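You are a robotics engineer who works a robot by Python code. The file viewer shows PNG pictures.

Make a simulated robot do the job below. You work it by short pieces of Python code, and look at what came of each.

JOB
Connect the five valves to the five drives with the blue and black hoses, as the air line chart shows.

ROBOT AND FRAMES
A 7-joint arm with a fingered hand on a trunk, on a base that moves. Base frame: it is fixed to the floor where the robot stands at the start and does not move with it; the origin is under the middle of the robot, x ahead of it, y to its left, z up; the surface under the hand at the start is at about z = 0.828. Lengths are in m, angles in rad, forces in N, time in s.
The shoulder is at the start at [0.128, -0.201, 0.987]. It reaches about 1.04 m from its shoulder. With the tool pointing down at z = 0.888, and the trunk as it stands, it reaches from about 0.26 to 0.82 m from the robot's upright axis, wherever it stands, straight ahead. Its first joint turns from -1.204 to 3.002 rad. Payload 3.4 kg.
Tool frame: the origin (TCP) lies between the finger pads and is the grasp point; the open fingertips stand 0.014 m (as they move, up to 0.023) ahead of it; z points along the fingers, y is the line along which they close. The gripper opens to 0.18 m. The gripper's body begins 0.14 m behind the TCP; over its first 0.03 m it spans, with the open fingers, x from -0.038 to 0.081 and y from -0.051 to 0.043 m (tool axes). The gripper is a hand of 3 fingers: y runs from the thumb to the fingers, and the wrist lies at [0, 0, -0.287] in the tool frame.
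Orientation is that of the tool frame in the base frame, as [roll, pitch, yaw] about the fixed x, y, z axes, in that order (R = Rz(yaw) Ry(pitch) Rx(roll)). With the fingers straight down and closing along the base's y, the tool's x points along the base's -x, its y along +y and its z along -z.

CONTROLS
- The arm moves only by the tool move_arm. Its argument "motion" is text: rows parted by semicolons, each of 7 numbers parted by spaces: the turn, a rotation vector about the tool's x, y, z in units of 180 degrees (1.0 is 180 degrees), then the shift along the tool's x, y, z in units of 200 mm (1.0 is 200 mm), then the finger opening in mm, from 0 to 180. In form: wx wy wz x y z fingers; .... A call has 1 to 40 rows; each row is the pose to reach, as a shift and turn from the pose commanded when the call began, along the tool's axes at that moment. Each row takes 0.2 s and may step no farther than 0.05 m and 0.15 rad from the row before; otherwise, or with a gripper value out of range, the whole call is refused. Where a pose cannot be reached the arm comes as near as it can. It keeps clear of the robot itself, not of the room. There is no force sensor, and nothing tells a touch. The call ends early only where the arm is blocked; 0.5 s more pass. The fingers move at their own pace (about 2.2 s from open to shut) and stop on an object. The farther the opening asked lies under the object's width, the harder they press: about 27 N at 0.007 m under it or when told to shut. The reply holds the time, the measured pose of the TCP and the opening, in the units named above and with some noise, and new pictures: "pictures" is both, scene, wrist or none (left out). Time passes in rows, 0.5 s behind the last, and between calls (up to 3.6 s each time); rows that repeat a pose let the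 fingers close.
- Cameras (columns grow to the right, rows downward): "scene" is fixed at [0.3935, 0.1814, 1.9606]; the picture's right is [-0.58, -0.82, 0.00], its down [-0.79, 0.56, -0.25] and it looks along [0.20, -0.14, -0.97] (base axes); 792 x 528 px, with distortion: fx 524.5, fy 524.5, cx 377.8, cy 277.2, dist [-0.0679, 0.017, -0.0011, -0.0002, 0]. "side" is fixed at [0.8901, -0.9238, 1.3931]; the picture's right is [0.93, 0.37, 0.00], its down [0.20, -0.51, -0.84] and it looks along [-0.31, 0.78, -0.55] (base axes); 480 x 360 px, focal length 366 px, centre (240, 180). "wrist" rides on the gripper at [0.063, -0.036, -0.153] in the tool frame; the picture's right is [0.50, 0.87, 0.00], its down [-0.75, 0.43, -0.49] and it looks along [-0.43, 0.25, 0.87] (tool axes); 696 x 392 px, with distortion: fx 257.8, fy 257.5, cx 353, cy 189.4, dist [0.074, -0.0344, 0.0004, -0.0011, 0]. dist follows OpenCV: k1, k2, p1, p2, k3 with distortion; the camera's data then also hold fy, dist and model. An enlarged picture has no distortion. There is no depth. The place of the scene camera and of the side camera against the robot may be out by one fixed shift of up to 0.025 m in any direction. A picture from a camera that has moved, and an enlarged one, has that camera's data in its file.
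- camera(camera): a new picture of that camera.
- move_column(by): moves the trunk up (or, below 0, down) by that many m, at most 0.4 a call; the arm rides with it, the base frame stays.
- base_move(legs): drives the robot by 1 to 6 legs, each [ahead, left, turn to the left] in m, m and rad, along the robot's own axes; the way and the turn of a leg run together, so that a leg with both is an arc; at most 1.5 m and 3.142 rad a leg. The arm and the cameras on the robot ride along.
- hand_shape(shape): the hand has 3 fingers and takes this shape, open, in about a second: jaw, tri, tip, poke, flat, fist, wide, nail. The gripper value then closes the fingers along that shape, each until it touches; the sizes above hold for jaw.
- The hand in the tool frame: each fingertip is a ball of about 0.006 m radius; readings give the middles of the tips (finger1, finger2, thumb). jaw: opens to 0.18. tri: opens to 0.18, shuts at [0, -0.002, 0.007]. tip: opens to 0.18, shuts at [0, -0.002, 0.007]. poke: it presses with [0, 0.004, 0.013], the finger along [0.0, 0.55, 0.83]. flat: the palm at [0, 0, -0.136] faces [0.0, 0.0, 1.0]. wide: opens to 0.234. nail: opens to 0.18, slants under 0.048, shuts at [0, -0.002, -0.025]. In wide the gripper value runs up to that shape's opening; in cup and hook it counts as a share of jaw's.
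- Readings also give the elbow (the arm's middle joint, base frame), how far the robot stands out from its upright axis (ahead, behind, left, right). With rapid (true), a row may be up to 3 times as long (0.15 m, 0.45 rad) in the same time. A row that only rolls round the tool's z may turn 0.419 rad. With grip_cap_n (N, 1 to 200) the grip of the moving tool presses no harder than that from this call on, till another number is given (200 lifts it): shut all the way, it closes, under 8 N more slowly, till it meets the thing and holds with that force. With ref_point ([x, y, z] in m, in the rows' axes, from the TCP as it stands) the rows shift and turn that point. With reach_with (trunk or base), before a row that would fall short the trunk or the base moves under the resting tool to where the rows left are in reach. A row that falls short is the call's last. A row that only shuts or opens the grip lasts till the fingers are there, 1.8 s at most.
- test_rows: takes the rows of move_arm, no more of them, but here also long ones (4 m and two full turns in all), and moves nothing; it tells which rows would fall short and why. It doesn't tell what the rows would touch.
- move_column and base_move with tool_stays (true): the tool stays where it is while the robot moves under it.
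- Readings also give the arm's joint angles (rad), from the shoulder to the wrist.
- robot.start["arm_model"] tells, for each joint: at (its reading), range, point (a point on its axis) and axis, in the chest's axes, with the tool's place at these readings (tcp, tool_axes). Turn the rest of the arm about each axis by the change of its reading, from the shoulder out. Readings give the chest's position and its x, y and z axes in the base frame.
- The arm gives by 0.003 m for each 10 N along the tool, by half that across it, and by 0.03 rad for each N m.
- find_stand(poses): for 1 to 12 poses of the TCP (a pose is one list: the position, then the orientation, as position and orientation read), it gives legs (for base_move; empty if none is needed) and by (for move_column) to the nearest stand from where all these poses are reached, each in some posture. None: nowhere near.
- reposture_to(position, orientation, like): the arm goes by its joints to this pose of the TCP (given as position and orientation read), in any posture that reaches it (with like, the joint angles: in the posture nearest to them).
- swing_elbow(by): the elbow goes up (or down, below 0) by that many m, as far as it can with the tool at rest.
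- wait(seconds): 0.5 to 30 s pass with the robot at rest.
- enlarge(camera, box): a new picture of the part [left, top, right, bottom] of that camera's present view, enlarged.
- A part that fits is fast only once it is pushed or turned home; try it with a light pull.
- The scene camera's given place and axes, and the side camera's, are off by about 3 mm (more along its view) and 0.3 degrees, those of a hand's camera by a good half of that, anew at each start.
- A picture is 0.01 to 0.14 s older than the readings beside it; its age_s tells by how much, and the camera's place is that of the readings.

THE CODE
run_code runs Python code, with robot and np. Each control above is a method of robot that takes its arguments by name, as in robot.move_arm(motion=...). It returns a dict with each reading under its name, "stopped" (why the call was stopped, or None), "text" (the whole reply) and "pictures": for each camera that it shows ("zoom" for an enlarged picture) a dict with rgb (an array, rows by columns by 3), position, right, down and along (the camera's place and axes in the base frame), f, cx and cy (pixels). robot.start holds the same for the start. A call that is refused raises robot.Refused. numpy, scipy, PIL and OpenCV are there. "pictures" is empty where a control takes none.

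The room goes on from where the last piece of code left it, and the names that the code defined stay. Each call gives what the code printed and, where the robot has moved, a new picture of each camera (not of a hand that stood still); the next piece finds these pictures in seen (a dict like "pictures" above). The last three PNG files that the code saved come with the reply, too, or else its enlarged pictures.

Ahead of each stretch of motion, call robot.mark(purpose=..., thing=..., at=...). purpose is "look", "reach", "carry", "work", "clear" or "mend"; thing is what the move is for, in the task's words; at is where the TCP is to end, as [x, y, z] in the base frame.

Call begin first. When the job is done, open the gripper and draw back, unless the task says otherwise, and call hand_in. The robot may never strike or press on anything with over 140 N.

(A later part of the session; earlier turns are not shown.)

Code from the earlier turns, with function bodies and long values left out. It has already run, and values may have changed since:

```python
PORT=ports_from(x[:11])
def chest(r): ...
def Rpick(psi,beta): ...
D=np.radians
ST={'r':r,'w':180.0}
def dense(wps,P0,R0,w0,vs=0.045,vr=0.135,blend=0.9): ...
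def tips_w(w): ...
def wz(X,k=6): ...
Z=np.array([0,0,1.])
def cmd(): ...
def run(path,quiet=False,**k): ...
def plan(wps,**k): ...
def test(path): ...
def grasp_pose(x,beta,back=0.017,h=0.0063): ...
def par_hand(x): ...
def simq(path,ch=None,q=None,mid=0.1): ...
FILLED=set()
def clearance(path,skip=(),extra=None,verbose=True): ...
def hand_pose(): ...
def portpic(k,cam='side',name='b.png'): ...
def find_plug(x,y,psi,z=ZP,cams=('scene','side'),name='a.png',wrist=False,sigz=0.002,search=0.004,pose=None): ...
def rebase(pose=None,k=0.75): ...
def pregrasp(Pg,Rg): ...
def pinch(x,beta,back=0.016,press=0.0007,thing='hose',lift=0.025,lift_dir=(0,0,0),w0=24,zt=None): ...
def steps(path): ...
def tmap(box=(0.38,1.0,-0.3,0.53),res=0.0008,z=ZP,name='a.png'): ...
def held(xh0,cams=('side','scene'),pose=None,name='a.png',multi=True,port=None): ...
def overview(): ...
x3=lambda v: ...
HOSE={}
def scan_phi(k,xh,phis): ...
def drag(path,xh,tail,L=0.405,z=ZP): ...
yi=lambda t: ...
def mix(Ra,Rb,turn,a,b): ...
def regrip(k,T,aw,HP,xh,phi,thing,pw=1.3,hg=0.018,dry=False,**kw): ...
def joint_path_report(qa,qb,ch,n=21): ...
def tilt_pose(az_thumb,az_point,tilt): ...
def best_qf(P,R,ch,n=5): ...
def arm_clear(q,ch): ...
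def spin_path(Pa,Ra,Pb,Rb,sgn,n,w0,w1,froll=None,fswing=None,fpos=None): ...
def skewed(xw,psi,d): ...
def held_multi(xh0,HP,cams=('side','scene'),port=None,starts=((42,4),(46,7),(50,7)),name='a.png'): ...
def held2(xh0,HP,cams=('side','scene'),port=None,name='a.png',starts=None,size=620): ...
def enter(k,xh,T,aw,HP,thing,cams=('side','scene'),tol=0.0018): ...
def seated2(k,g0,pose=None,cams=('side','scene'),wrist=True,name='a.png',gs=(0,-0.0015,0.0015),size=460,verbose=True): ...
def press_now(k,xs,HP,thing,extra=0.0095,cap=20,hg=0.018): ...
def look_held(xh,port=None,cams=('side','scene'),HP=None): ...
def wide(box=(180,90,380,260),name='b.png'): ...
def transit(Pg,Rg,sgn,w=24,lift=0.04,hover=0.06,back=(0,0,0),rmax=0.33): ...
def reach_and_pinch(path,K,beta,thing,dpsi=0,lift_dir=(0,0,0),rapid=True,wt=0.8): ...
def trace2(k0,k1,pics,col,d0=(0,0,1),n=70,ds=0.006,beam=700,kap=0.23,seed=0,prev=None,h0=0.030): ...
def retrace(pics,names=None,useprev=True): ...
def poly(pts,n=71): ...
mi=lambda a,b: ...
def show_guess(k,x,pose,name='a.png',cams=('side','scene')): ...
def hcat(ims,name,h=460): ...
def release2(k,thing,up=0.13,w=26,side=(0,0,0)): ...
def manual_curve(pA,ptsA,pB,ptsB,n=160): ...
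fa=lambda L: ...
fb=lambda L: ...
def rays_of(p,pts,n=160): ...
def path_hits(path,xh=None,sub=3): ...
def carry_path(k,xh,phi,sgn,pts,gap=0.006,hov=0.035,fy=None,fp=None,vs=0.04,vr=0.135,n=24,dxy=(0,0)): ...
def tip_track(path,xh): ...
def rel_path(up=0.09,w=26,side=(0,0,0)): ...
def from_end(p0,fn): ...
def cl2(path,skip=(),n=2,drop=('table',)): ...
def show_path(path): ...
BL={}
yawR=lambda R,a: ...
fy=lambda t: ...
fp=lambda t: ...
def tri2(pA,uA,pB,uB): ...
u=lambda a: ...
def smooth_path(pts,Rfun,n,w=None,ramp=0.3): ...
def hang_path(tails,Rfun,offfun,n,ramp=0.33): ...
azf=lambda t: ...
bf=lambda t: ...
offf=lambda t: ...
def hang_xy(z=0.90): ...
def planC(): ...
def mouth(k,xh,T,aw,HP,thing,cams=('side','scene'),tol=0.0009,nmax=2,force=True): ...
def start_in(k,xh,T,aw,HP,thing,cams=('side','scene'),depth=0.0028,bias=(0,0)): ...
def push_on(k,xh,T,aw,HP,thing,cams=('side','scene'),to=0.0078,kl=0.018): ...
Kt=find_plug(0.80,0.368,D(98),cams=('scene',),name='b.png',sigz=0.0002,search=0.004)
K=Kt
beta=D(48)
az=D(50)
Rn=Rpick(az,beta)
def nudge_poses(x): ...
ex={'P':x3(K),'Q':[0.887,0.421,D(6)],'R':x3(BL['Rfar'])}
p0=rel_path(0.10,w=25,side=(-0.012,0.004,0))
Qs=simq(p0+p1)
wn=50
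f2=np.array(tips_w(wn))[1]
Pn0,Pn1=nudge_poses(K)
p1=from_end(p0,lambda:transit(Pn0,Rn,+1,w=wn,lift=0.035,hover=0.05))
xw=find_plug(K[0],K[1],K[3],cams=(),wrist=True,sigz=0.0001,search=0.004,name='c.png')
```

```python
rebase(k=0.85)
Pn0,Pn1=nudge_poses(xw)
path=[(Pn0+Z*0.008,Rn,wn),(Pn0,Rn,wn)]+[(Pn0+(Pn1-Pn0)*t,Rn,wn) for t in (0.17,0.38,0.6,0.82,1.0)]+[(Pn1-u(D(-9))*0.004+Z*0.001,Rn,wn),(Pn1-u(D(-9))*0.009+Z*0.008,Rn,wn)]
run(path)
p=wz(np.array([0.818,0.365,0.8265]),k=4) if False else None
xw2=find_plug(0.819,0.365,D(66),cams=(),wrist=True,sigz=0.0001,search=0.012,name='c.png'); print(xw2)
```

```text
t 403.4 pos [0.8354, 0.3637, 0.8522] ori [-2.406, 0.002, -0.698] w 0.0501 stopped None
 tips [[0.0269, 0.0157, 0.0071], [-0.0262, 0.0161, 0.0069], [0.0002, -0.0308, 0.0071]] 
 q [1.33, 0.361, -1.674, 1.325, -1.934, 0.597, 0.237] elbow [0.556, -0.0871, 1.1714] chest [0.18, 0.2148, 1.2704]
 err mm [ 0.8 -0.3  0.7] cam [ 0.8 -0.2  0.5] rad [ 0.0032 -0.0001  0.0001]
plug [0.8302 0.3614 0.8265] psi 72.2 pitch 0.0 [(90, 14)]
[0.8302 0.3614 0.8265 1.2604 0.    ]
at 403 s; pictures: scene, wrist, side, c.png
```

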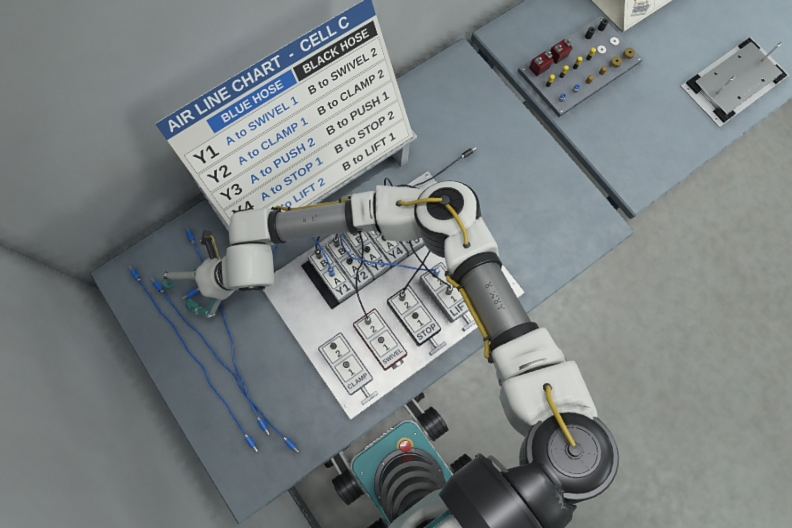

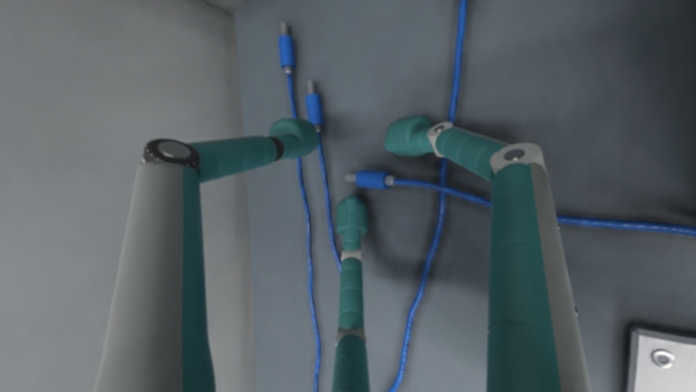

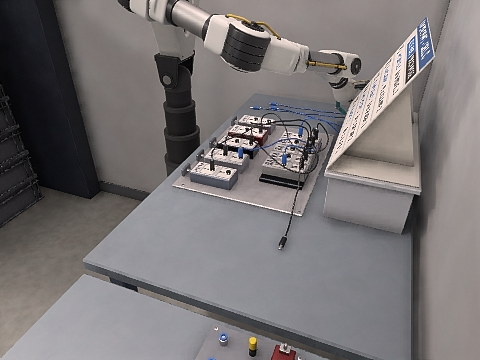

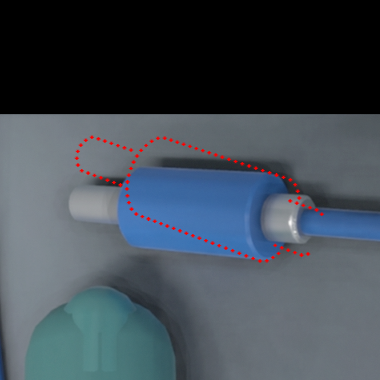

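```python
xw2=find_plug(0.8262,0.3628,D(83),cams=(),wrist=True,sigz=0.0001,search=0.003,name='c.png'); print(xw2)
for b in (47,50,53):
    print(b,[(a_,cl2([(*grasp_pose([xw2[0],xw2[1],D(a_)],D(b)),24)],n=1)[0]) for a_ in (55,60,64,68,72)])
for (x,y,ps) in [(0.85,0.385,58),(0.86,0.385,55),(0.84,0.39,62)]:
    P_,R_=grasp_pose([x,y,D(ps)],D(47)); clearance([(P_,R_,24)],extra={'Q':[0.887,0.421,D(6)]})
```

```text
plug [0.8281 0.363  0.8266] psi 86.0 pitch 0.0 [(88, 79)]
[0.8281 0.363  0.8266 1.5018 0.0004]
47 [(55, ('stand', 16)), (60, ('stand', 10)), (64, ('stand', 7)), (68, ('chart', -2)), (72, ('chart', -12))]
50 [(55, ('stand', 20)), (60, ('stand', 15)), (64, ('chart', 9)), (68, ('chart', -1)), (72, ('chart', -10))]
53 [(55, ('stand', 24)), (60, ('chart', 19)), (64, ('chart', 10)), (68, ('chart', 1)), (72, ('chart', -8))]
clear mm: [('table', np.float64(-1.0), 0), ('chart', np.float64(7.9), 0), ('stand', np.float64(12.3), 0), ('Q', np.float64(21.8), 0), ('board', np.float64(106.2), 0)]
clear mm: [('table', np.float64(-1.0), 0), ('chart', np.float64(8.0), 0), ('stand', np.float64(12.9), 0), ('Q', np.float64(18.2), 0), ('board', np.float64(108.3), 0)]
clear mm: [('table', np.float64(-1.0), 0), ('chart', np.float64(7.1), 0), ('stand', np.float64(11.6), 0), ('Q', np.float64(25.0), 0), ('board', np.float64(106.3), 0)]
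at 403 s; pictures: c.png
```

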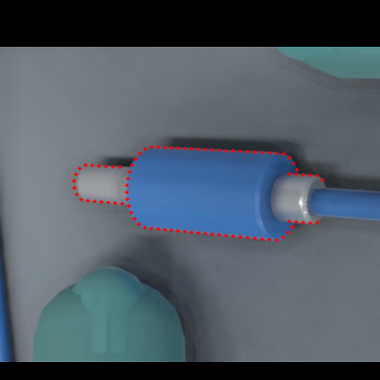

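```python
xs_=skewed(xw2,xw2[3],D(60)-xw2[3]); print(xs_)
Pg,Rg=grasp_pose(xs_,D(50)); Pp=pregrasp(Pg,Rg)
clearance([(Pp,Rg,32),(Pg,Rg,32)],extra={'P':x3(xw2)})
path=plan([(Pp+Z*0.001,Rg,32)],vs=0.02)
clearance(path,extra={'P':x3(xw2)})
Qs=simq(path+[(Pg,Rg,32)]); print(arm_clear(Qs[-1][:7],chest(ST['r'])), arm_clear(np.array(ST['r']['joint angles']),chest(ST['r'])))
```

```text
[np.float64(0.8302420443307922), np.float64(0.3623710685230616), np.float64(1.0471975511965976)]
clear mm: [('table', np.float64(-2.2), 1), ('P', np.float64(4.4), 1), ('stand', np.float64(6.9), 0), ('chart', np.float64(9.5), 0), ('board', np.float64(89.8), 1)]
clear mm: [('stand', np.float64(7.3), 3), ('chart', np.float64(9.8), 3), ('table', np.float64(11.3), 0), ('P', np.float64(12.3), 0), ('board', np.float64(90.5), 0)]
0.017 0.046
at 403 s; pictures: none, as the robot has not moved
```

```python
xs_=skewed(xw2,xw2[3],D(54)-xw2[3])
bt=D(51); Pg,Rg=grasp_pose(xs_,bt); Pp=pregrasp(Pg,Rg)
rebase(k=0.85)
path=plan([(Pp+Z*0.001,Rg,30)],vs=0.02)
clearance(path+[(Pg,Rg,30)],extra={'P':x3(xw2)})
robot.mark(purpose='mend',thing='free end of the blue Y1 A hose, to move it away from the chart',at=list(map(float,Pg)))
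run(path)
xw3=find_plug(xw2[0],xw2[1],xw2[3],cams=(),wrist=True,sigz=0.0001,search=0.003,name='c.png')
if np.hypot(*(xw3[:2]-xw2[:2]))<0.004:
    rebase(k=0.85)
    pinch(skewed(xw3,xw3[3],D(54)-xw3[3]),bt,thing='free end of the blue Y1 A hose',lift_dir=(-0.008,0.0,0),w0=30)
    HP=hand_pose()
    xh,T,aw,_=held2(np.array([0.001,0.0055,0.0067,D(48),D(-22),0.0152]),HP,cams=(),starts=14,size=460)
```

```text
clear mm: [('table', np.float64(-1.8), 3), ('P', np.float64(3.2), 3), ('stand', np.float64(17.2), 2), ('chart', np.float64(21.0), 2), ('board', np.float64(84.5), 3)]
t 404.5 pos [0.8216, 0.3504, 0.8575] ori [-2.46, -0.003, -0.625] w 0.0301 stopped None
 tips [[0.0171, 0.0112, 0.007], [-0.0176, 0.0097, 0.0074], [0.0004, -0.0193, 0.0072]] 
 q [1.349, 0.393, -1.679, 1.34, -1.803, 0.644, 0.072] elbow [0.5543, -0.1006, 1.1743] chest [0.18, 0.2147, 1.2704]
 err mm [-0.2  0.5  0.4] cam [0.6 1.4 1.3] rad [-0.001  -0.003   0.0033]
plug [0.8278 0.3634 0.8265] psi 85.7 pitch 0.0 [(67, 64)]
t 406.3 pos [0.8276, 0.3584, 0.8347] ori [-2.458, 0.0, -0.632] w 0.015 stopped None
 tips [[0.0107, 0.0038, 0.0063], [-0.0115, 0.0039, 0.0059], [0.0002, -0.0118, 0.0076]] 
 q [1.326, 0.349, -1.702, 1.269, -1.791, 0.606, 0.054] elbow [0.5565, -0.082, 1.1676] chest [0.1798, 0.213, 1.2714]
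 err mm [-1.2 -1.9  0.1] cam [-0.8 -0.7 -0.3] rad [ 0.0024 -0.0017 -0.0037]
span 0.022199999999999998
t 407.7 pos [0.8202, 0.3599, 0.8582] ori [-2.46, 0.0, -0.633] w 0.0127 stopped None
 tips [[0.0097, 0.0038, 0.0066], [-0.0097, 0.0041, 0.0062], [0.0001, -0.0085, 0.0067]] 
 q [1.365, 0.374, -1.696, 1.34, -1.813, 0.644, 0.113] elbow [0.5535, -0.0902, 1.1842] chest [0.179, 0.2132, 1.2702]
 err mm [-0.6 -0.4 -2.9] cam [ 0.1  0.6 -2.3] rad [ 0.0007 -0.0005 -0.0047]
12 [0.8 5.2 6.7] beta 50.5 side -22.2 back 16.0 [0. 0. 0.] [(21, 14)] [0.8285 0.3883 0.8499] [ 0.243  0.97  -0.007]
12 [0.7 5.3 6.7] beta 50.2 side -22.5 back 16.1 [0. 0. 0.] [(21, 14)] [0.8284 0.3884 0.8496] [ 0.238  0.971 -0.012]
11 [-0.2  6.1  6.2] beta 50.3 side -22.6 back 15.3 [0. 0. 0.] [(25, 14)] [0.8268 0.3873 0.8496] [ 0.237  0.972 -0.01 ]
at 408 s; pictures: scene, wrist, side, c.png, a.png
```

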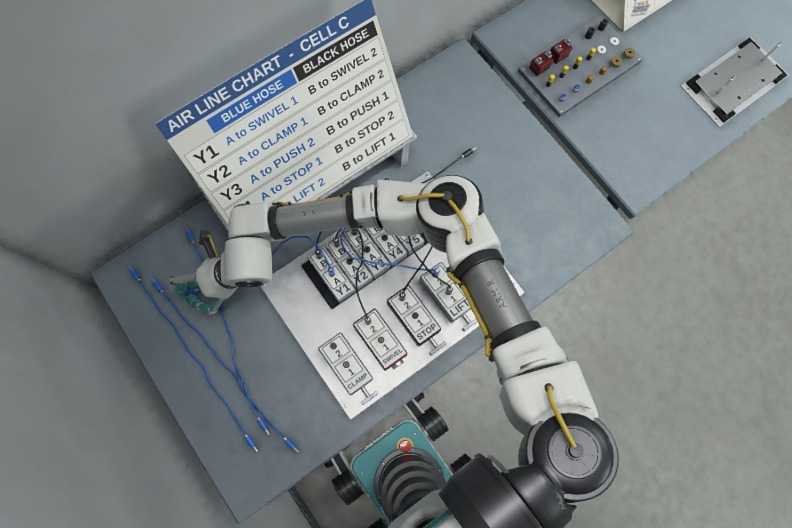

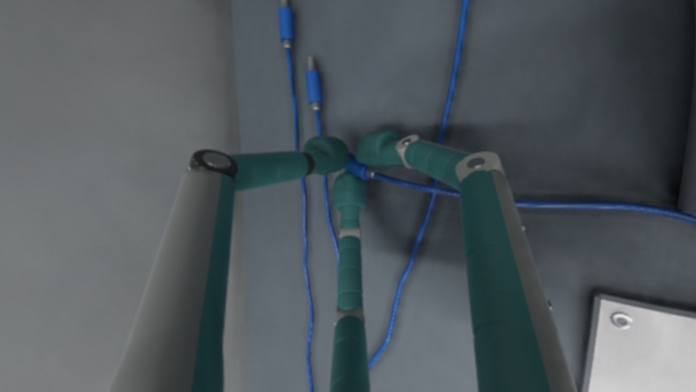

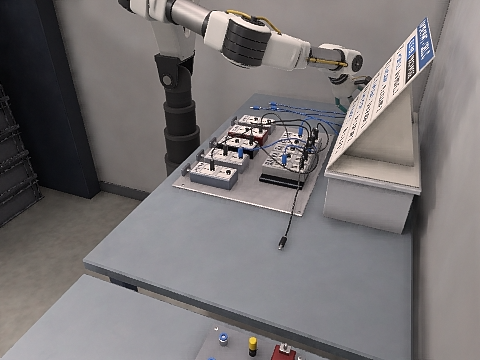

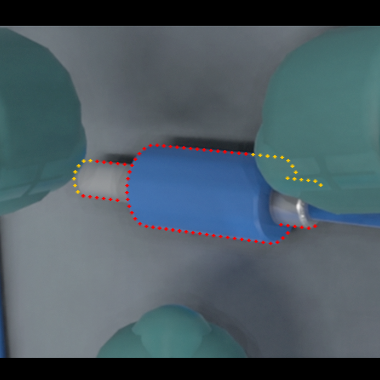

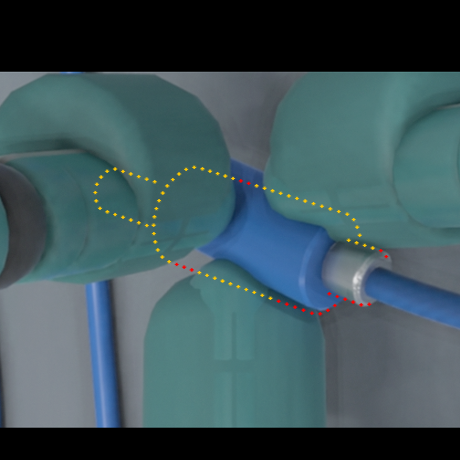

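```python
xh,T,aw,_=held2(np.array([0.001,0.0055,0.0067,D(48),D(-10),0.0152]),HP,cams=('scene',),starts=16,size=520)
print(xh)
```

```text
16 [0.9 4.8 6.4] beta 49.8 side -10.0 back 15.0 [ 0.1  0.8 -0.3] [(26, 14), (25, 10)] [0.8339 0.385  0.8498] [ 0.442  0.897 -0.021]
15 [1.1 4.2 6.2] beta 47.5 side -11.9 back 14.5 [ 0.2  0.2 -0.1] [(27, 13), (26, 11)] [0.8334 0.3851 0.8494] [ 0.411  0.91  -0.059]
14 [0.8 5.1 6.3] beta 48.6 side -10.3 back 14.4 [ 0.   0.1 -0. ] [(29, 12), (25, 11)] [0.8334 0.3846 0.8493] [ 0.438  0.898 -0.041]
[ 0.0009  0.0048  0.0064  0.8684 -0.175   0.015 ]
at 408 s; pictures: a.png
```

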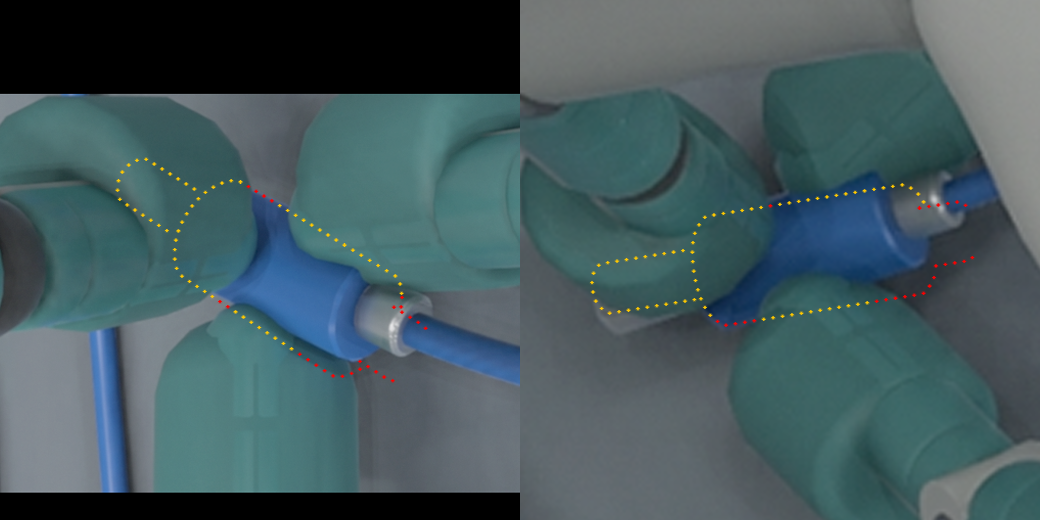

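```python
Pc,Rc=cmd()[:2]; w=ST['w']
Rf=lambda t:yawR(Rc,D(97)*np.clip((t-0.16)/0.72,0,1))
path=smooth_path([(0.79,0.355,0.89),(0.72,0.34,0.905),(0.63,0.32,0.90),(0.565,0.308,0.872),(0.545,0.304,0.8375)],Rf,19,ramp=0.15)
show_path(path); print(steps(path).max(0)); clearance(path,extra={'R':[0.4995,0.385,D(184)],'Q':x3(BL['Qnear'])}); test(path)
Qs=simq(path); print([arm_clear(q[:7],chest(ST['r'])) for q in Qs[::2]])
P_,R_=grasp_pose([0.54,0.305,D(172)],D(47)); clearance([(P_,R_,24),(pregrasp(P_,R_),R_,24)],extra={'R':[0.4995,0.385,D(184)]})
```

```text
0 [0.818 0.36  0.864] az 54 tilt 39 9
1 [0.811 0.359 0.872] az 54 tilt 39 9
2 [0.799 0.357 0.884] az 54 tilt 39 9
3 [0.783 0.354 0.894] az 54 tilt 39 9
4 [0.765 0.35  0.9  ] az 62 tilt 39 9
5 [0.745 0.346 0.903] az 71 tilt 39 9
6 [0.725 0.341 0.905] az 79 tilt 39 9
7 [0.706 0.337 0.905] az 87 tilt 39 9
8 [0.686 0.332 0.905] az 96 tilt 39 9
9 [0.667 0.328 0.904] az 104 tilt 39 9
10 [0.648 0.324 0.903] az 112 tilt 39 9
11 [0.629 0.32  0.9  ] az 121 tilt 39 9
12 [0.609 0.316 0.895] az 129 tilt 39 9
13 [0.59  0.312 0.889] az 137 tilt 39 9
14 [0.573 0.309 0.879] az 146 tilt 39 9
15 [0.56  0.307 0.865] az 151 tilt 39 9
16 [0.551 0.305 0.85 ] az 151 tilt 39 9
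17 [0.546 0.304 0.841] az 151 tilt 39 9
18 [0.545 0.304 0.838] az 151 tilt 39 9
[0.0207 0.1455 0.0916]
clear mm: [('table', np.float64(2.9), 18), ('board', np.float64(24.5), 18), ('CLAMP', np.float64(26.6), 18), ('stand', np.float64(29.4), 0), ('chart', np.float64(31.3), 0)]
19 rows: every row is in reach

[0.053, 0.078, 0.098, 0.099, 0.09, 0.078, 0.07, 0.062, 0.059, 0.058]
clear mm: [('table', np.float64(-1.0), 0), ('board', np.float64(24.6), 0), ('chart', np.float64(45.4), 1), ('CLAMP', np.float64(48.1), 0), ('stand', np.float64(54.1), 0)]
at 408 s; pictures: scene, wrist, side
```

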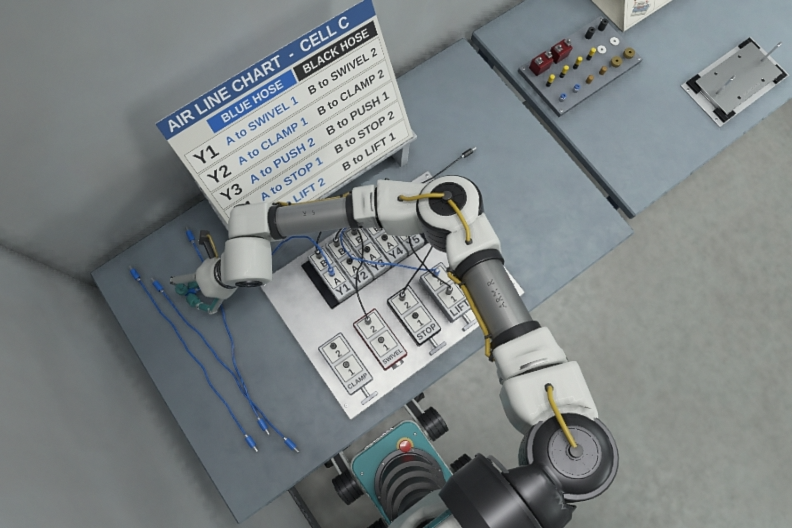

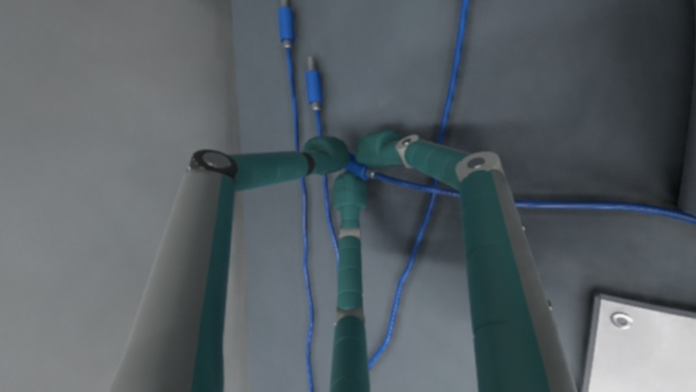

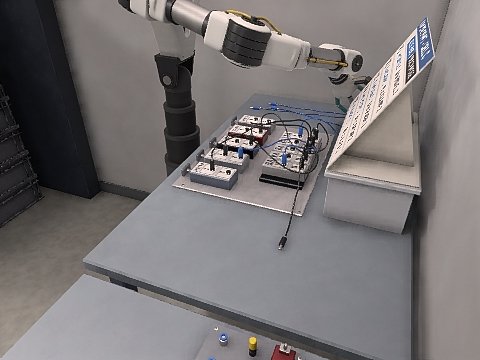

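```python
import inspect
print(len(path)); 
for p in path: print(np.round(p[0],3), round(p[2],1) if len(p)>2 else None)
print(cmd())
```

```text
19
[0.818 0.36  0.864] 9
[0.811 0.359 0.872] 9
[0.799 0.357 0.884] 9
[0.783 0.354 0.894] 9
[0.765 0.35  0.9  ] 9
[0.745 0.346 0.903] 9
[0.725 0.341 0.905] 9
[0.706 0.337 0.905] 9
[0.686 0.332 0.905] 9
[0.667 0.328 0.904] 9
[0.648 0.324 0.903] 9
[0.629 0.32  0.9  ] 9
[0.609 0.316 0.895] 9
[0.59  0.312 0.889] 9
[0.573 0.309 0.879] 9
[0.56  0.307 0.865] 9
[0.551 0.305 0.85 ] 9
[0.546 0.304 0.841] 9
[0.545 0.304 0.838] 9
(array([0.8208, 0.3603, 0.8611]), array([[ 0.809 , -0.4568,  0.3699],
       [-0.5878, -0.6287,  0.5091],
       [ 0.    , -0.6293, -0.7771]]))
at 408 s; pictures: none, as the robot has not moved
```

```python
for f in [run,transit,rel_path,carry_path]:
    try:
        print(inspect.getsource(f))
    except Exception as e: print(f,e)
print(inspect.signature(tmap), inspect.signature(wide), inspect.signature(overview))
tmap([0.38,1.02,-0.05,0.55],0.0006,'a.png') if False else None
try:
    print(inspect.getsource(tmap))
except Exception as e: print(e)
print(xh)
```

```text
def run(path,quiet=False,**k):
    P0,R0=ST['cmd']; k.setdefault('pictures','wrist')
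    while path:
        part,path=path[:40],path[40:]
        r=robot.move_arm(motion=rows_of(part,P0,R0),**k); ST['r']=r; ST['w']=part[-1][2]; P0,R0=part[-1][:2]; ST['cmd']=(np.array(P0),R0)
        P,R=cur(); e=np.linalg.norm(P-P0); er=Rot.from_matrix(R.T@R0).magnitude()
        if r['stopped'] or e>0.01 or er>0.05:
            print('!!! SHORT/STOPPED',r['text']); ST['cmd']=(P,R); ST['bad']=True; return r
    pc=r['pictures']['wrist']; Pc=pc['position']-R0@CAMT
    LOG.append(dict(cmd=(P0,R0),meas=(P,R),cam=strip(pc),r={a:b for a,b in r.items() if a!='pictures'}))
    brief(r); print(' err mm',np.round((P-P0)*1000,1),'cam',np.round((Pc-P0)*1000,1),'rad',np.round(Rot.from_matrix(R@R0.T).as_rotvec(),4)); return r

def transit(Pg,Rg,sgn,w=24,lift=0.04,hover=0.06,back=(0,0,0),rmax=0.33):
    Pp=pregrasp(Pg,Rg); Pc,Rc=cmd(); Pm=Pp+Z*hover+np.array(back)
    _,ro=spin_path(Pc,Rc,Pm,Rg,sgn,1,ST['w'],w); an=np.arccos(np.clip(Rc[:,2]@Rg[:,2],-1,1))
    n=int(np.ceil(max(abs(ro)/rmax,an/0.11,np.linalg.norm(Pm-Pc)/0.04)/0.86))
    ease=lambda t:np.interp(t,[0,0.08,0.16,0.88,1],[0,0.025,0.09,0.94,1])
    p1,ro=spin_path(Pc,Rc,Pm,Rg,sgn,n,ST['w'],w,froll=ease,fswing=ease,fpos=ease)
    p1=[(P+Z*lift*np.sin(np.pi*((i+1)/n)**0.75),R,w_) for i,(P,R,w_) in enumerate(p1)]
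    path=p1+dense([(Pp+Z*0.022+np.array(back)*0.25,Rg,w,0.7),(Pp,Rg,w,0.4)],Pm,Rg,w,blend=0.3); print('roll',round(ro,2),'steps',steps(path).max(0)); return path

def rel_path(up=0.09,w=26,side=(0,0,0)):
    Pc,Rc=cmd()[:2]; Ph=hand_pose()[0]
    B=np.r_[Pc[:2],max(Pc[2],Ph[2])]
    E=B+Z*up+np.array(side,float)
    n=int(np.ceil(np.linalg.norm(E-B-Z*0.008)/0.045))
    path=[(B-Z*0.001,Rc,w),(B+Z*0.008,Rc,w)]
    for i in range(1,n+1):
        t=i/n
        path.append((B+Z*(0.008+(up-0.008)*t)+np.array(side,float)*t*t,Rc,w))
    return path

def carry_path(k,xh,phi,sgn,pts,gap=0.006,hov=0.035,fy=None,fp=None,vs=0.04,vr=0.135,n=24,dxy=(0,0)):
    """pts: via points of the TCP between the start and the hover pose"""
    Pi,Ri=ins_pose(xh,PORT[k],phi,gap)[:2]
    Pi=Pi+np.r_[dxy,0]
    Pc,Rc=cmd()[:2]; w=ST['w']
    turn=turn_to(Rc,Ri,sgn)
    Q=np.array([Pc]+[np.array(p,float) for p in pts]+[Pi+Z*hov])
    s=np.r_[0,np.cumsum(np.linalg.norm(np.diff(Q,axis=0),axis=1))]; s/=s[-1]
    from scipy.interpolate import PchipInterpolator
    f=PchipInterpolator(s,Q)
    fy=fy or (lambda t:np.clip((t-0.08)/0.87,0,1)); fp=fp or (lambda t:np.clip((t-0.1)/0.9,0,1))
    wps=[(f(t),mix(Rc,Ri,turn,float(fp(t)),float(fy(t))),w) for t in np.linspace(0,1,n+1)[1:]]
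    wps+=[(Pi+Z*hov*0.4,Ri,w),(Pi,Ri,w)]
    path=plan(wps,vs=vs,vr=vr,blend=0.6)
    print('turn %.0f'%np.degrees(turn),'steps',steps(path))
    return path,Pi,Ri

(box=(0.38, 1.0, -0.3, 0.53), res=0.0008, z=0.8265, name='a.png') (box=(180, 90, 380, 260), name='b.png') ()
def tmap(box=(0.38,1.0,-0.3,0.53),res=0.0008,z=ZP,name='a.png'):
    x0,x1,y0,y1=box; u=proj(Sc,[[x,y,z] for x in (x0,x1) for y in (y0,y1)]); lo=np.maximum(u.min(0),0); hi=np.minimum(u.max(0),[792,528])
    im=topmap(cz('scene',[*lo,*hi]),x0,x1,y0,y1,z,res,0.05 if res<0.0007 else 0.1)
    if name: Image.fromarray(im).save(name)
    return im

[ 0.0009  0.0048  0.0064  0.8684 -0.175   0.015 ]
at 408 s; pictures: none, as the robot has not moved
```

```python
robot.mark(purpose='mend',thing='blue hose (end for SWIVEL 1)',at=list(map(float,path[-1][0])))
ST['bad']=False
r=run(path)
HP=hand_pose(); print(HP[0])
C,a=par_hand(xh); print(HP[0]+HP[1]@C, HP[1]@a)
tmap((0.40,0.80,0.05,0.50),0.0005,name='a.png');
```

```text
t 412.1 pos [0.5432, 0.3033, 0.8361] ori [-2.459, 0.001, 1.063] w 0.0124 stopped None
 tips [[0.0098, 0.0037, 0.0066], [-0.0097, 0.0041, 0.0062], [-0.0008, -0.0077, 0.0045]] 
 q [1.196, 0.38, -1.63, 1.349, -1.199, 1.375, -1.772] elbow [0.5347, -0.0941, 1.1278] chest [0.1776, 0.2135, 1.2711]
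 err mm [-1.8 -0.7 -1.4] cam [-1.6 -1.7 -1. ] rad [ 0.0001  0.0022 -0.0017]
[0.5431 0.3029 0.8364]
[0.5291 0.3087 0.8281] [-0.945   0.3266 -0.0193]
at 412 s; pictures: scene, wrist, side, a.png
```

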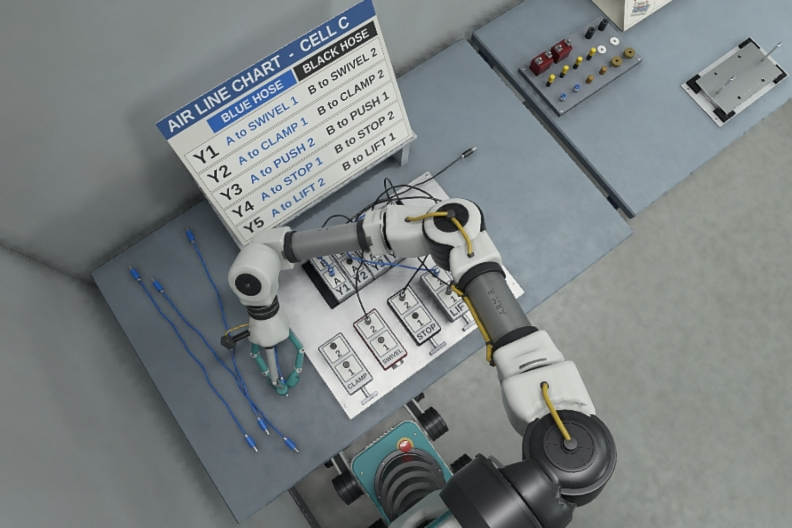

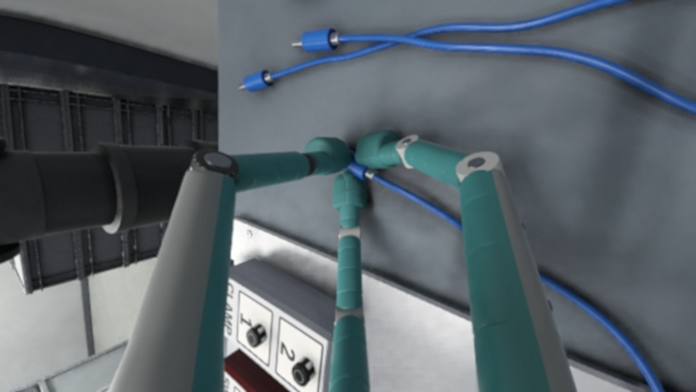

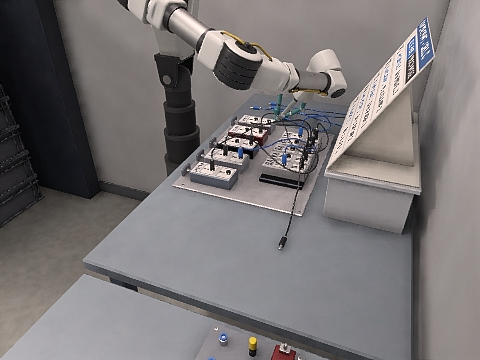

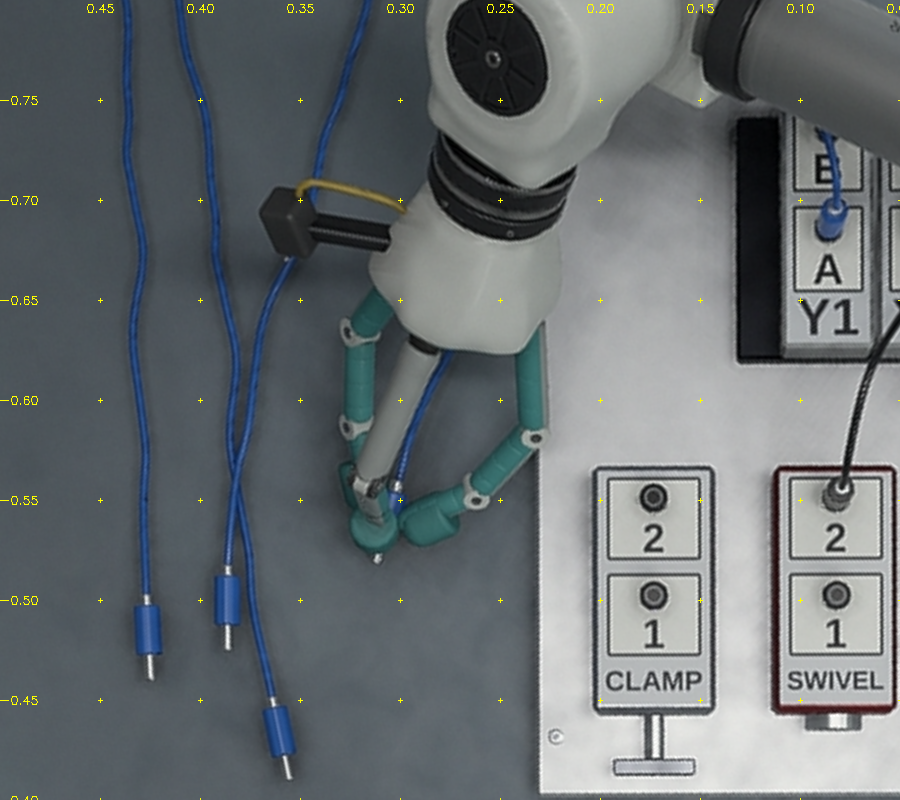

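```python
x1,T1,aw1,_=held2(np.array([0.0009,0.0048,0.0064,0.8684,-0.3,0.015]),HP,cams=('scene',),starts=10,size=460)
print(x1,T1,aw1,np.degrees(np.arctan2(aw1[1],aw1[0])))
```

```text
26 [0.9 3.8 6. ] beta 48.2 side -18.5 back 14.7 [-0.   0.3 -0.3] [(22, 14), (39, 20)] [0.5158 0.309  0.8282] [-0.982  0.183 -0.044]
24 [0.9 3.8 6. ] beta 47.9 side -18.5 back 14.7 [ 0.   0.4 -0.3] [(21, 11), (38, 21)] [0.5159 0.3091 0.828 ] [-0.982  0.183 -0.049]
24 [1.6 5.1 6.8] beta 43.7 side -15.8 back 15.3 [-0.8  1.  -0.7] [(24, 14), (40, 19)] [0.5166 0.3101 0.8245] [-0.967  0.226 -0.12 ]
[ 0.0009  0.0038  0.006   0.8412 -0.3236  0.0147] [0.5158 0.309  0.8282] [-0.9822  0.1826 -0.0442] 169.4659945926008
at 412 s; pictures: a.png
```

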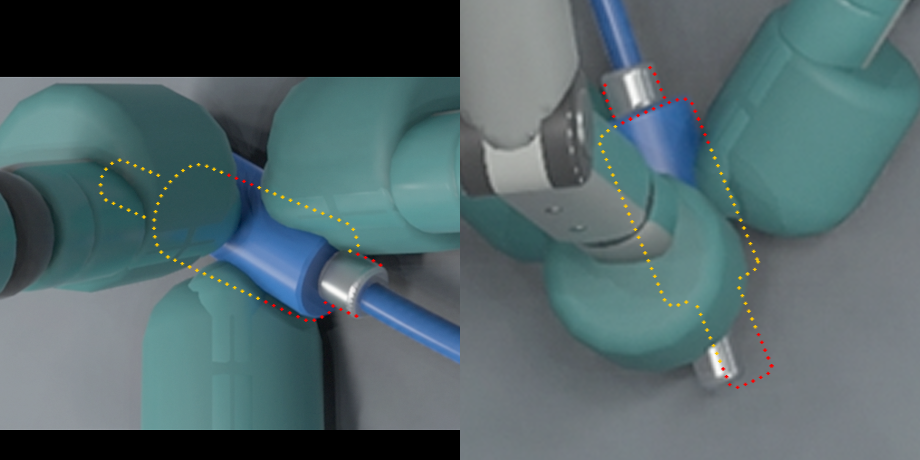

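```python
Pc,Rc=cmd()
Pg,Rg=grasp_pose([0.529,0.3065,D(166)],D(47))
Pp=pregrasp(Pg,Rg)
print(Pc,Pg,Pp)
p=[(Pc-Z*0.001,Rc,9),(Pc-Z*0.001,Rc,25)]
p+=dense([(Pc-Rc[:,2]*0.012+Z*0.004,Rc,25,0.4),(Pp+Z*0.002,Rg,24,0.5)],Pc-Z*0.001,Rc,25,blend=0.3)
print(steps(p))
robot.mark(purpose='mend',thing='blue hose (end for SWIVEL 1)',at=list(map(float,Pp)))
r=run(p)
xw=find_plug(0.529,0.3065,D(166),cams=(),wrist=True,sigz=1e-4,search=0.004,name='c.png')
```

```text
[0.545  0.304  0.8375] [0.5333 0.3054 0.8361] [0.5452 0.3025 0.8553]
[[0.001  0.     0.    ]
 [0.     0.     0.    ]
 [0.0111 0.0023 0.0016]
 [0.0056 0.0417 0.0285]
 [0.0022 0.064  0.0438]
 [0.0021 0.0607 0.0416]
 [0.0021 0.0606 0.0414]
 [0.0014 0.0415 0.0284]]
t 415.1 pos [0.5442, 0.3017, 0.8571] ori [-2.389, -0.005, 1.323] w 0.0234 stopped None
 tips [[0.0164, 0.0094, 0.0067], [-0.0164, 0.0095, 0.0085], [0.0003, -0.0176, 0.0065]] 
 q [1.244, 0.255, -1.662, 1.18, -1.129, 1.578, -2.012] elbow [0.5479, -0.0445, 1.1362] chest [0.1787, 0.2133, 1.2702]
 err mm [-1.  -0.8 -0.2] cam [-0.6 -0.8  0.1] rad [ 0.0054  0.0008 -0.0034]
plug [0.5276 0.302  0.8265] psi 168.5 pitch 0.0 [(80, 16)]
at 415 s; pictures: scene, wrist, side, c.png
```

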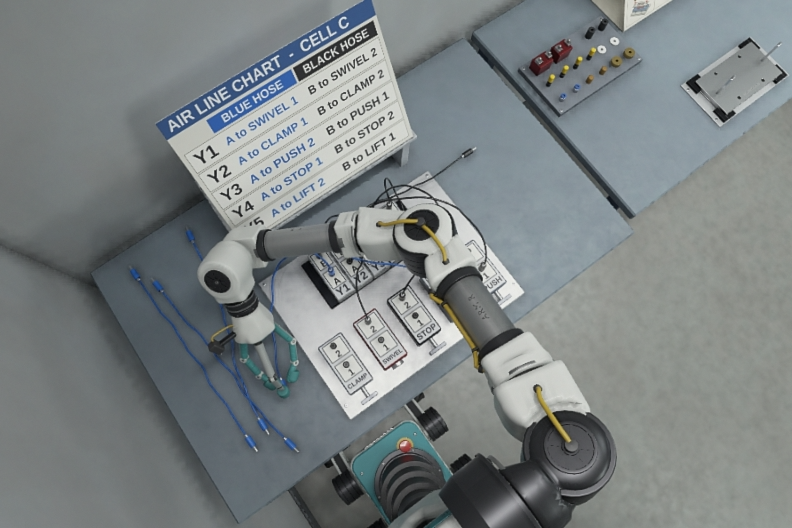

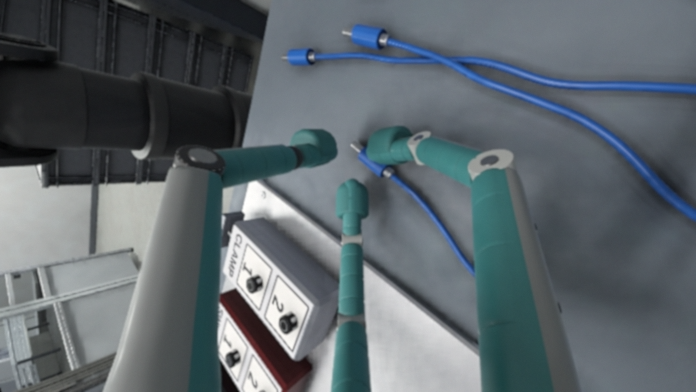

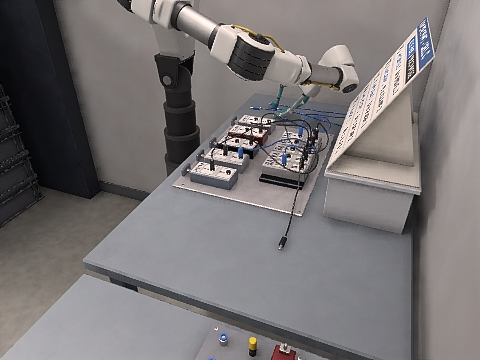

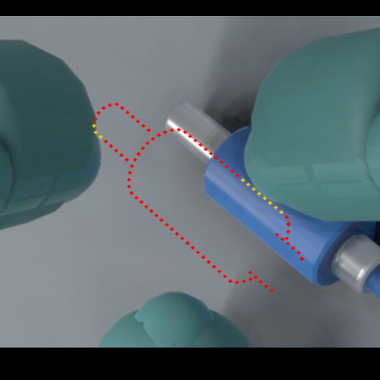

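```python
xw=find_plug(0.539,0.306,D(168),cams=('scene',),wrist=True,sigz=1e-4,search=0.004,name='c.png')
xw2=find_plug(xw[0],xw[1],xw[3],cams=(),wrist=True,sigz=1e-4,search=0.002,name='b.png')
```

```text
plug [0.5408 0.3075 0.8264] psi 168.7 pitch 0.0 [(26, 3), (66, 46)]
plug [0.5409 0.3076 0.8265] psi 169.1 pitch -0.0 [(66, 52)]
at 415 s; pictures: c.png, b.png
```

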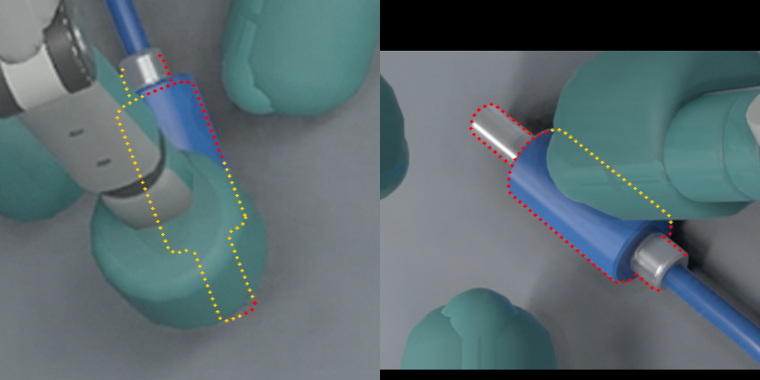

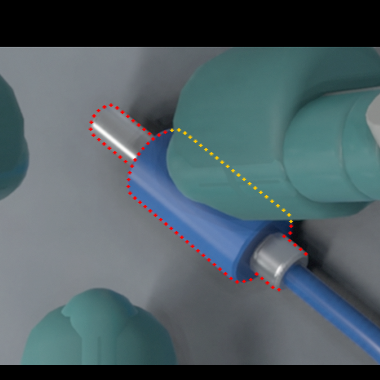

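```python
rebase(k=0.85)
TH='blue hose (end for SWIVEL 1)'
ok=pinch([xw2[0],xw2[1],xw2[3]],D(47),thing=TH,lift_dir=(0,-0.003,0))
HP=hand_pose()
xh,T,aw,_=held([0,.005,.007,D(44),0,.015],pose=HP)
print(xh)
xh,T,aw,_=held2(xh,HP,cams=('scene',),starts=8,size=460)
print(xh)
```

```text
t 416.5 pos [0.5432, 0.3072, 0.8335] ori [-2.393, 0.005, 1.376] w 0.0172 stopped None
 tips [[0.0107, 0.0045, 0.005], [-0.0105, 0.004, 0.0059], [0.0001, -0.0101, 0.0051]] 
 q [1.225, 0.199, -1.684, 1.098, -1.15, 1.597, -2.082] elbow [0.5514, -0.0263, 1.1284] chest [0.1786, 0.2136, 1.2702]
 err mm [-1.   0.2 -1.1] cam [ 1.4 -0.1 -0.5] rad [-0.0053 -0.0009 -0.004 ]
span 0.0212
t 417.9 pos [0.5436, 0.304, 0.8594] ori [-2.393, 0.005, 1.376] w 0.0164 stopped None
 tips [[0.0111, 0.0038, 0.0061], [-0.0105, 0.004, 0.0059], [0.0001, -0.0101, 0.0051]] 
 q [1.253, 0.22, -1.665, 1.148, -1.138, 1.616, -2.044] elbow [0.5584, -0.0329, 1.1405] chest [0.1787, 0.2137, 1.2702]
 err mm [-0.6 -0.  -1.7] cam [-0.3  0.8 -1.6] rad [-0.0053 -0.0009 -0.004 ]
in hand M [1.4 4.6 6.3] beta 45.4 side -1.6 back 14.6 shift [0.5 0.7 0.1] ['side', 'scene'] [(38, 31), (43, 39), (28, 15)] 
 tip [0.5161 0.3106 0.8507] axis [-0.9858  0.1655 -0.029 ]
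[ 0.0014  0.0046  0.0063  0.793  -0.0283  0.0146]
44 [1.7 4.2 6.1] beta 44.7 side -1.7 back 14.2 [ 0.3  0.1 -0.2] [(41, 32), (28, 18)] [0.5162 0.3106 0.8511] [-0.986  0.164 -0.042]
44 [1.7 4.2 6.1] beta 44.3 side -1.7 back 14.2 [ 0.2  0.1 -0.1] [(41, 33), (29, 17)] [0.5163 0.3106 0.8509] [-0.985  0.163 -0.049]
42 [1.6 4.2 6.1] beta 44.4 side -1.8 back 14.2 [ 0.2  0.  -0.1] [(41, 32), (28, 16)] [0.5162 0.3105 0.8509] [-0.986  0.162 -0.047]
[ 0.0017  0.0042  0.0061  0.7804 -0.0299  0.0142]
at 418 s; pictures: scene, wrist, side, a.png
```

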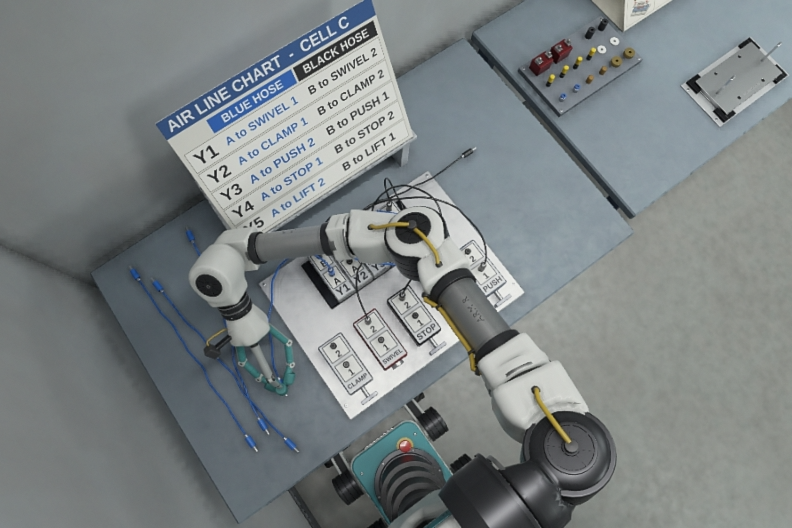

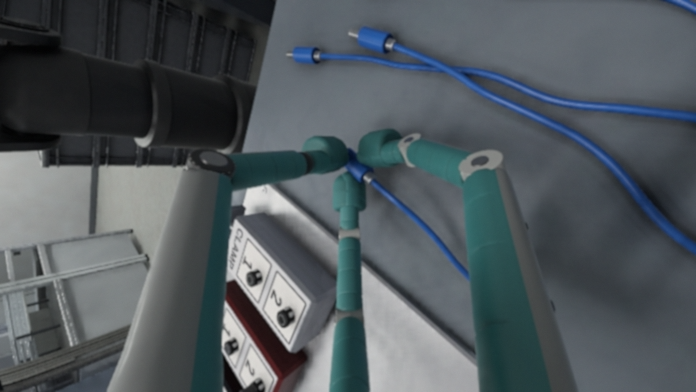

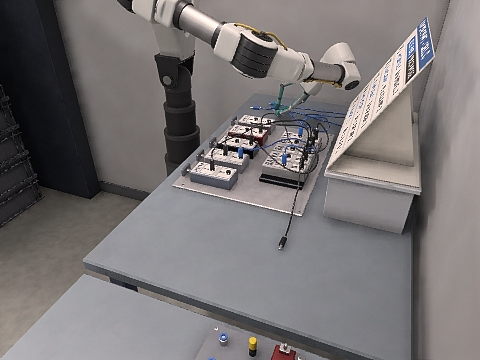

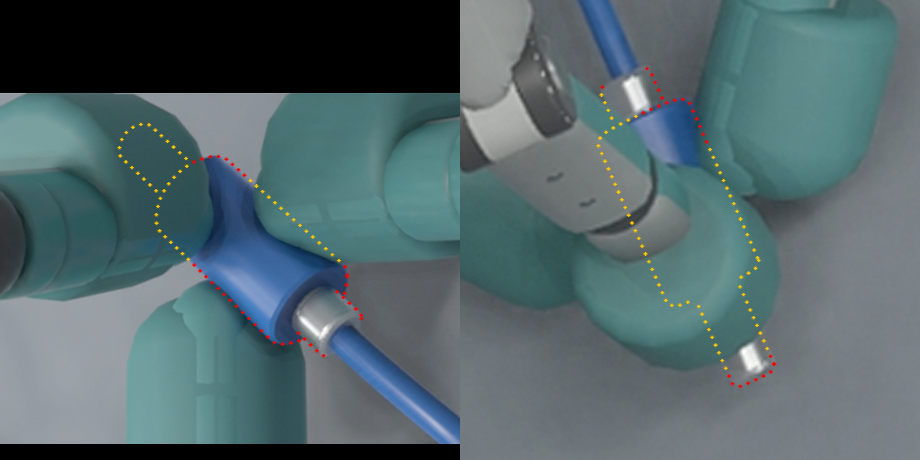

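```python
HOSE.pop('p',None)
print(list(PORT.keys())); print(FILLED)
scan_phi('SWIVEL1',xh,[120,135,150,160,170,180,195])
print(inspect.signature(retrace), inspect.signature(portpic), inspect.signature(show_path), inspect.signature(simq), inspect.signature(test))
```

```text
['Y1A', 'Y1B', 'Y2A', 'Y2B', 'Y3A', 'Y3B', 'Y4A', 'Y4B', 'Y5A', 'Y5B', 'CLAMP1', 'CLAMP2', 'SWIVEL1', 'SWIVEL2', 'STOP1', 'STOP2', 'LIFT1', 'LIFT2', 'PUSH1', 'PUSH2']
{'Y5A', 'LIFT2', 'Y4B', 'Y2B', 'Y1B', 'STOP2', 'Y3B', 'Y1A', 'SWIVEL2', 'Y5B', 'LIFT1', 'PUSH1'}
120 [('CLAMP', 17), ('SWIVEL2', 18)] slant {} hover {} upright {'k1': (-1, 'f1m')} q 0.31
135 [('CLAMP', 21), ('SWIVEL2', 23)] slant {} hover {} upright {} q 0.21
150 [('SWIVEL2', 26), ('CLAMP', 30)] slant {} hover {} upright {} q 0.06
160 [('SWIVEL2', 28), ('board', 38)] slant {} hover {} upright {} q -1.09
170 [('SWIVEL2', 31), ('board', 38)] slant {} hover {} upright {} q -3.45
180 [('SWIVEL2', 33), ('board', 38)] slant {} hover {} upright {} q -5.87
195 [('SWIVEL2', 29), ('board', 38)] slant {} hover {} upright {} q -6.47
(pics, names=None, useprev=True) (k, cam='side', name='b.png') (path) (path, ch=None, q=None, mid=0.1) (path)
at 418 s; pictures: none, as the robot has not moved
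```

```python
k='SWIVEL1'; phi=D(140)
path,Pi,Ri=carry_path(k,xh,phi,0,[(0.53,0.275,0.92),(0.505,0.2,0.965),(0.495,0.125,0.965)],gap=0.006,hov=0.03,n=16)
print(len(path),Pi); print(cl2(path,skip=(k,),n=4)); print(path_hits(path,xh)); print(test(path))
show_path(path)
```

```text
turn -27 steps [[0.0184 0.0237 0.0223]
 [0.0257 0.0863 0.0826]
 [0.0205 0.1238 0.1194]
 [0.0206 0.1349 0.1297]
 [0.021  0.1282 0.1228]
 [0.0212 0.1282 0.1223]
 [0.0212 0.1349 0.1285]
 [0.0195 0.1282 0.122 ]
 [0.0203 0.1282 0.1222]
 [0.0217 0.1349 0.1289]
 [0.0194 0.1282 0.123 ]
 [0.0182 0.1279 0.1235]
 [0.0206 0.1203 0.1181]
 [0.0252 0.0732 0.0728]
 [0.0158 0.0114 0.0114]]
15 [0.4911 0.0882 0.905 ]
[('SWIVEL', 25), ('SWIVEL2', 29), ('CLAMP', 40), ('board', 52)]
hose hits: []
None
15 rows: every row is in reach

every row is in reach
fingertips at the last pose, as now bent (base frame): [[0.504, 0.093, 0.905], [0.491, 0.076, 0.904], [0.489, 0.091, 0.895]]
0 [0.541 0.298 0.878] az 168 tilt 42 9.0
1 [0.535 0.287 0.901] az 167 tilt 37 9.0
2 [0.531 0.276 0.918] az 164 tilt 31 9.0
3 [0.525 0.263 0.932] az 162 tilt 23 9.0
4 [0.519 0.247 0.945] az 160 tilt 16 9.0
5 [0.513 0.23  0.956] az 157 tilt 9 9.0
6 [0.508 0.21  0.962] az 155 tilt 2 9.0
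7 [0.504 0.191 0.965] az 153 tilt 5 9.0
8 [0.501 0.171 0.965] az 150 tilt 12 9.0
9 [0.498 0.15  0.965] az 148 tilt 19 9.0
10 [0.496 0.131 0.964] az 146 tilt 26 9.0
11 [0.494 0.113 0.958] az 144 tilt 33 9.0
12 [0.492 0.098 0.944] az 142 tilt 40 9.0
13 [0.491 0.09  0.921] az 142 tilt 44 9.0
14 [0.491 0.088 0.905] az 142 tilt 45 9
at 418 s; pictures: scene, wrist, side
```

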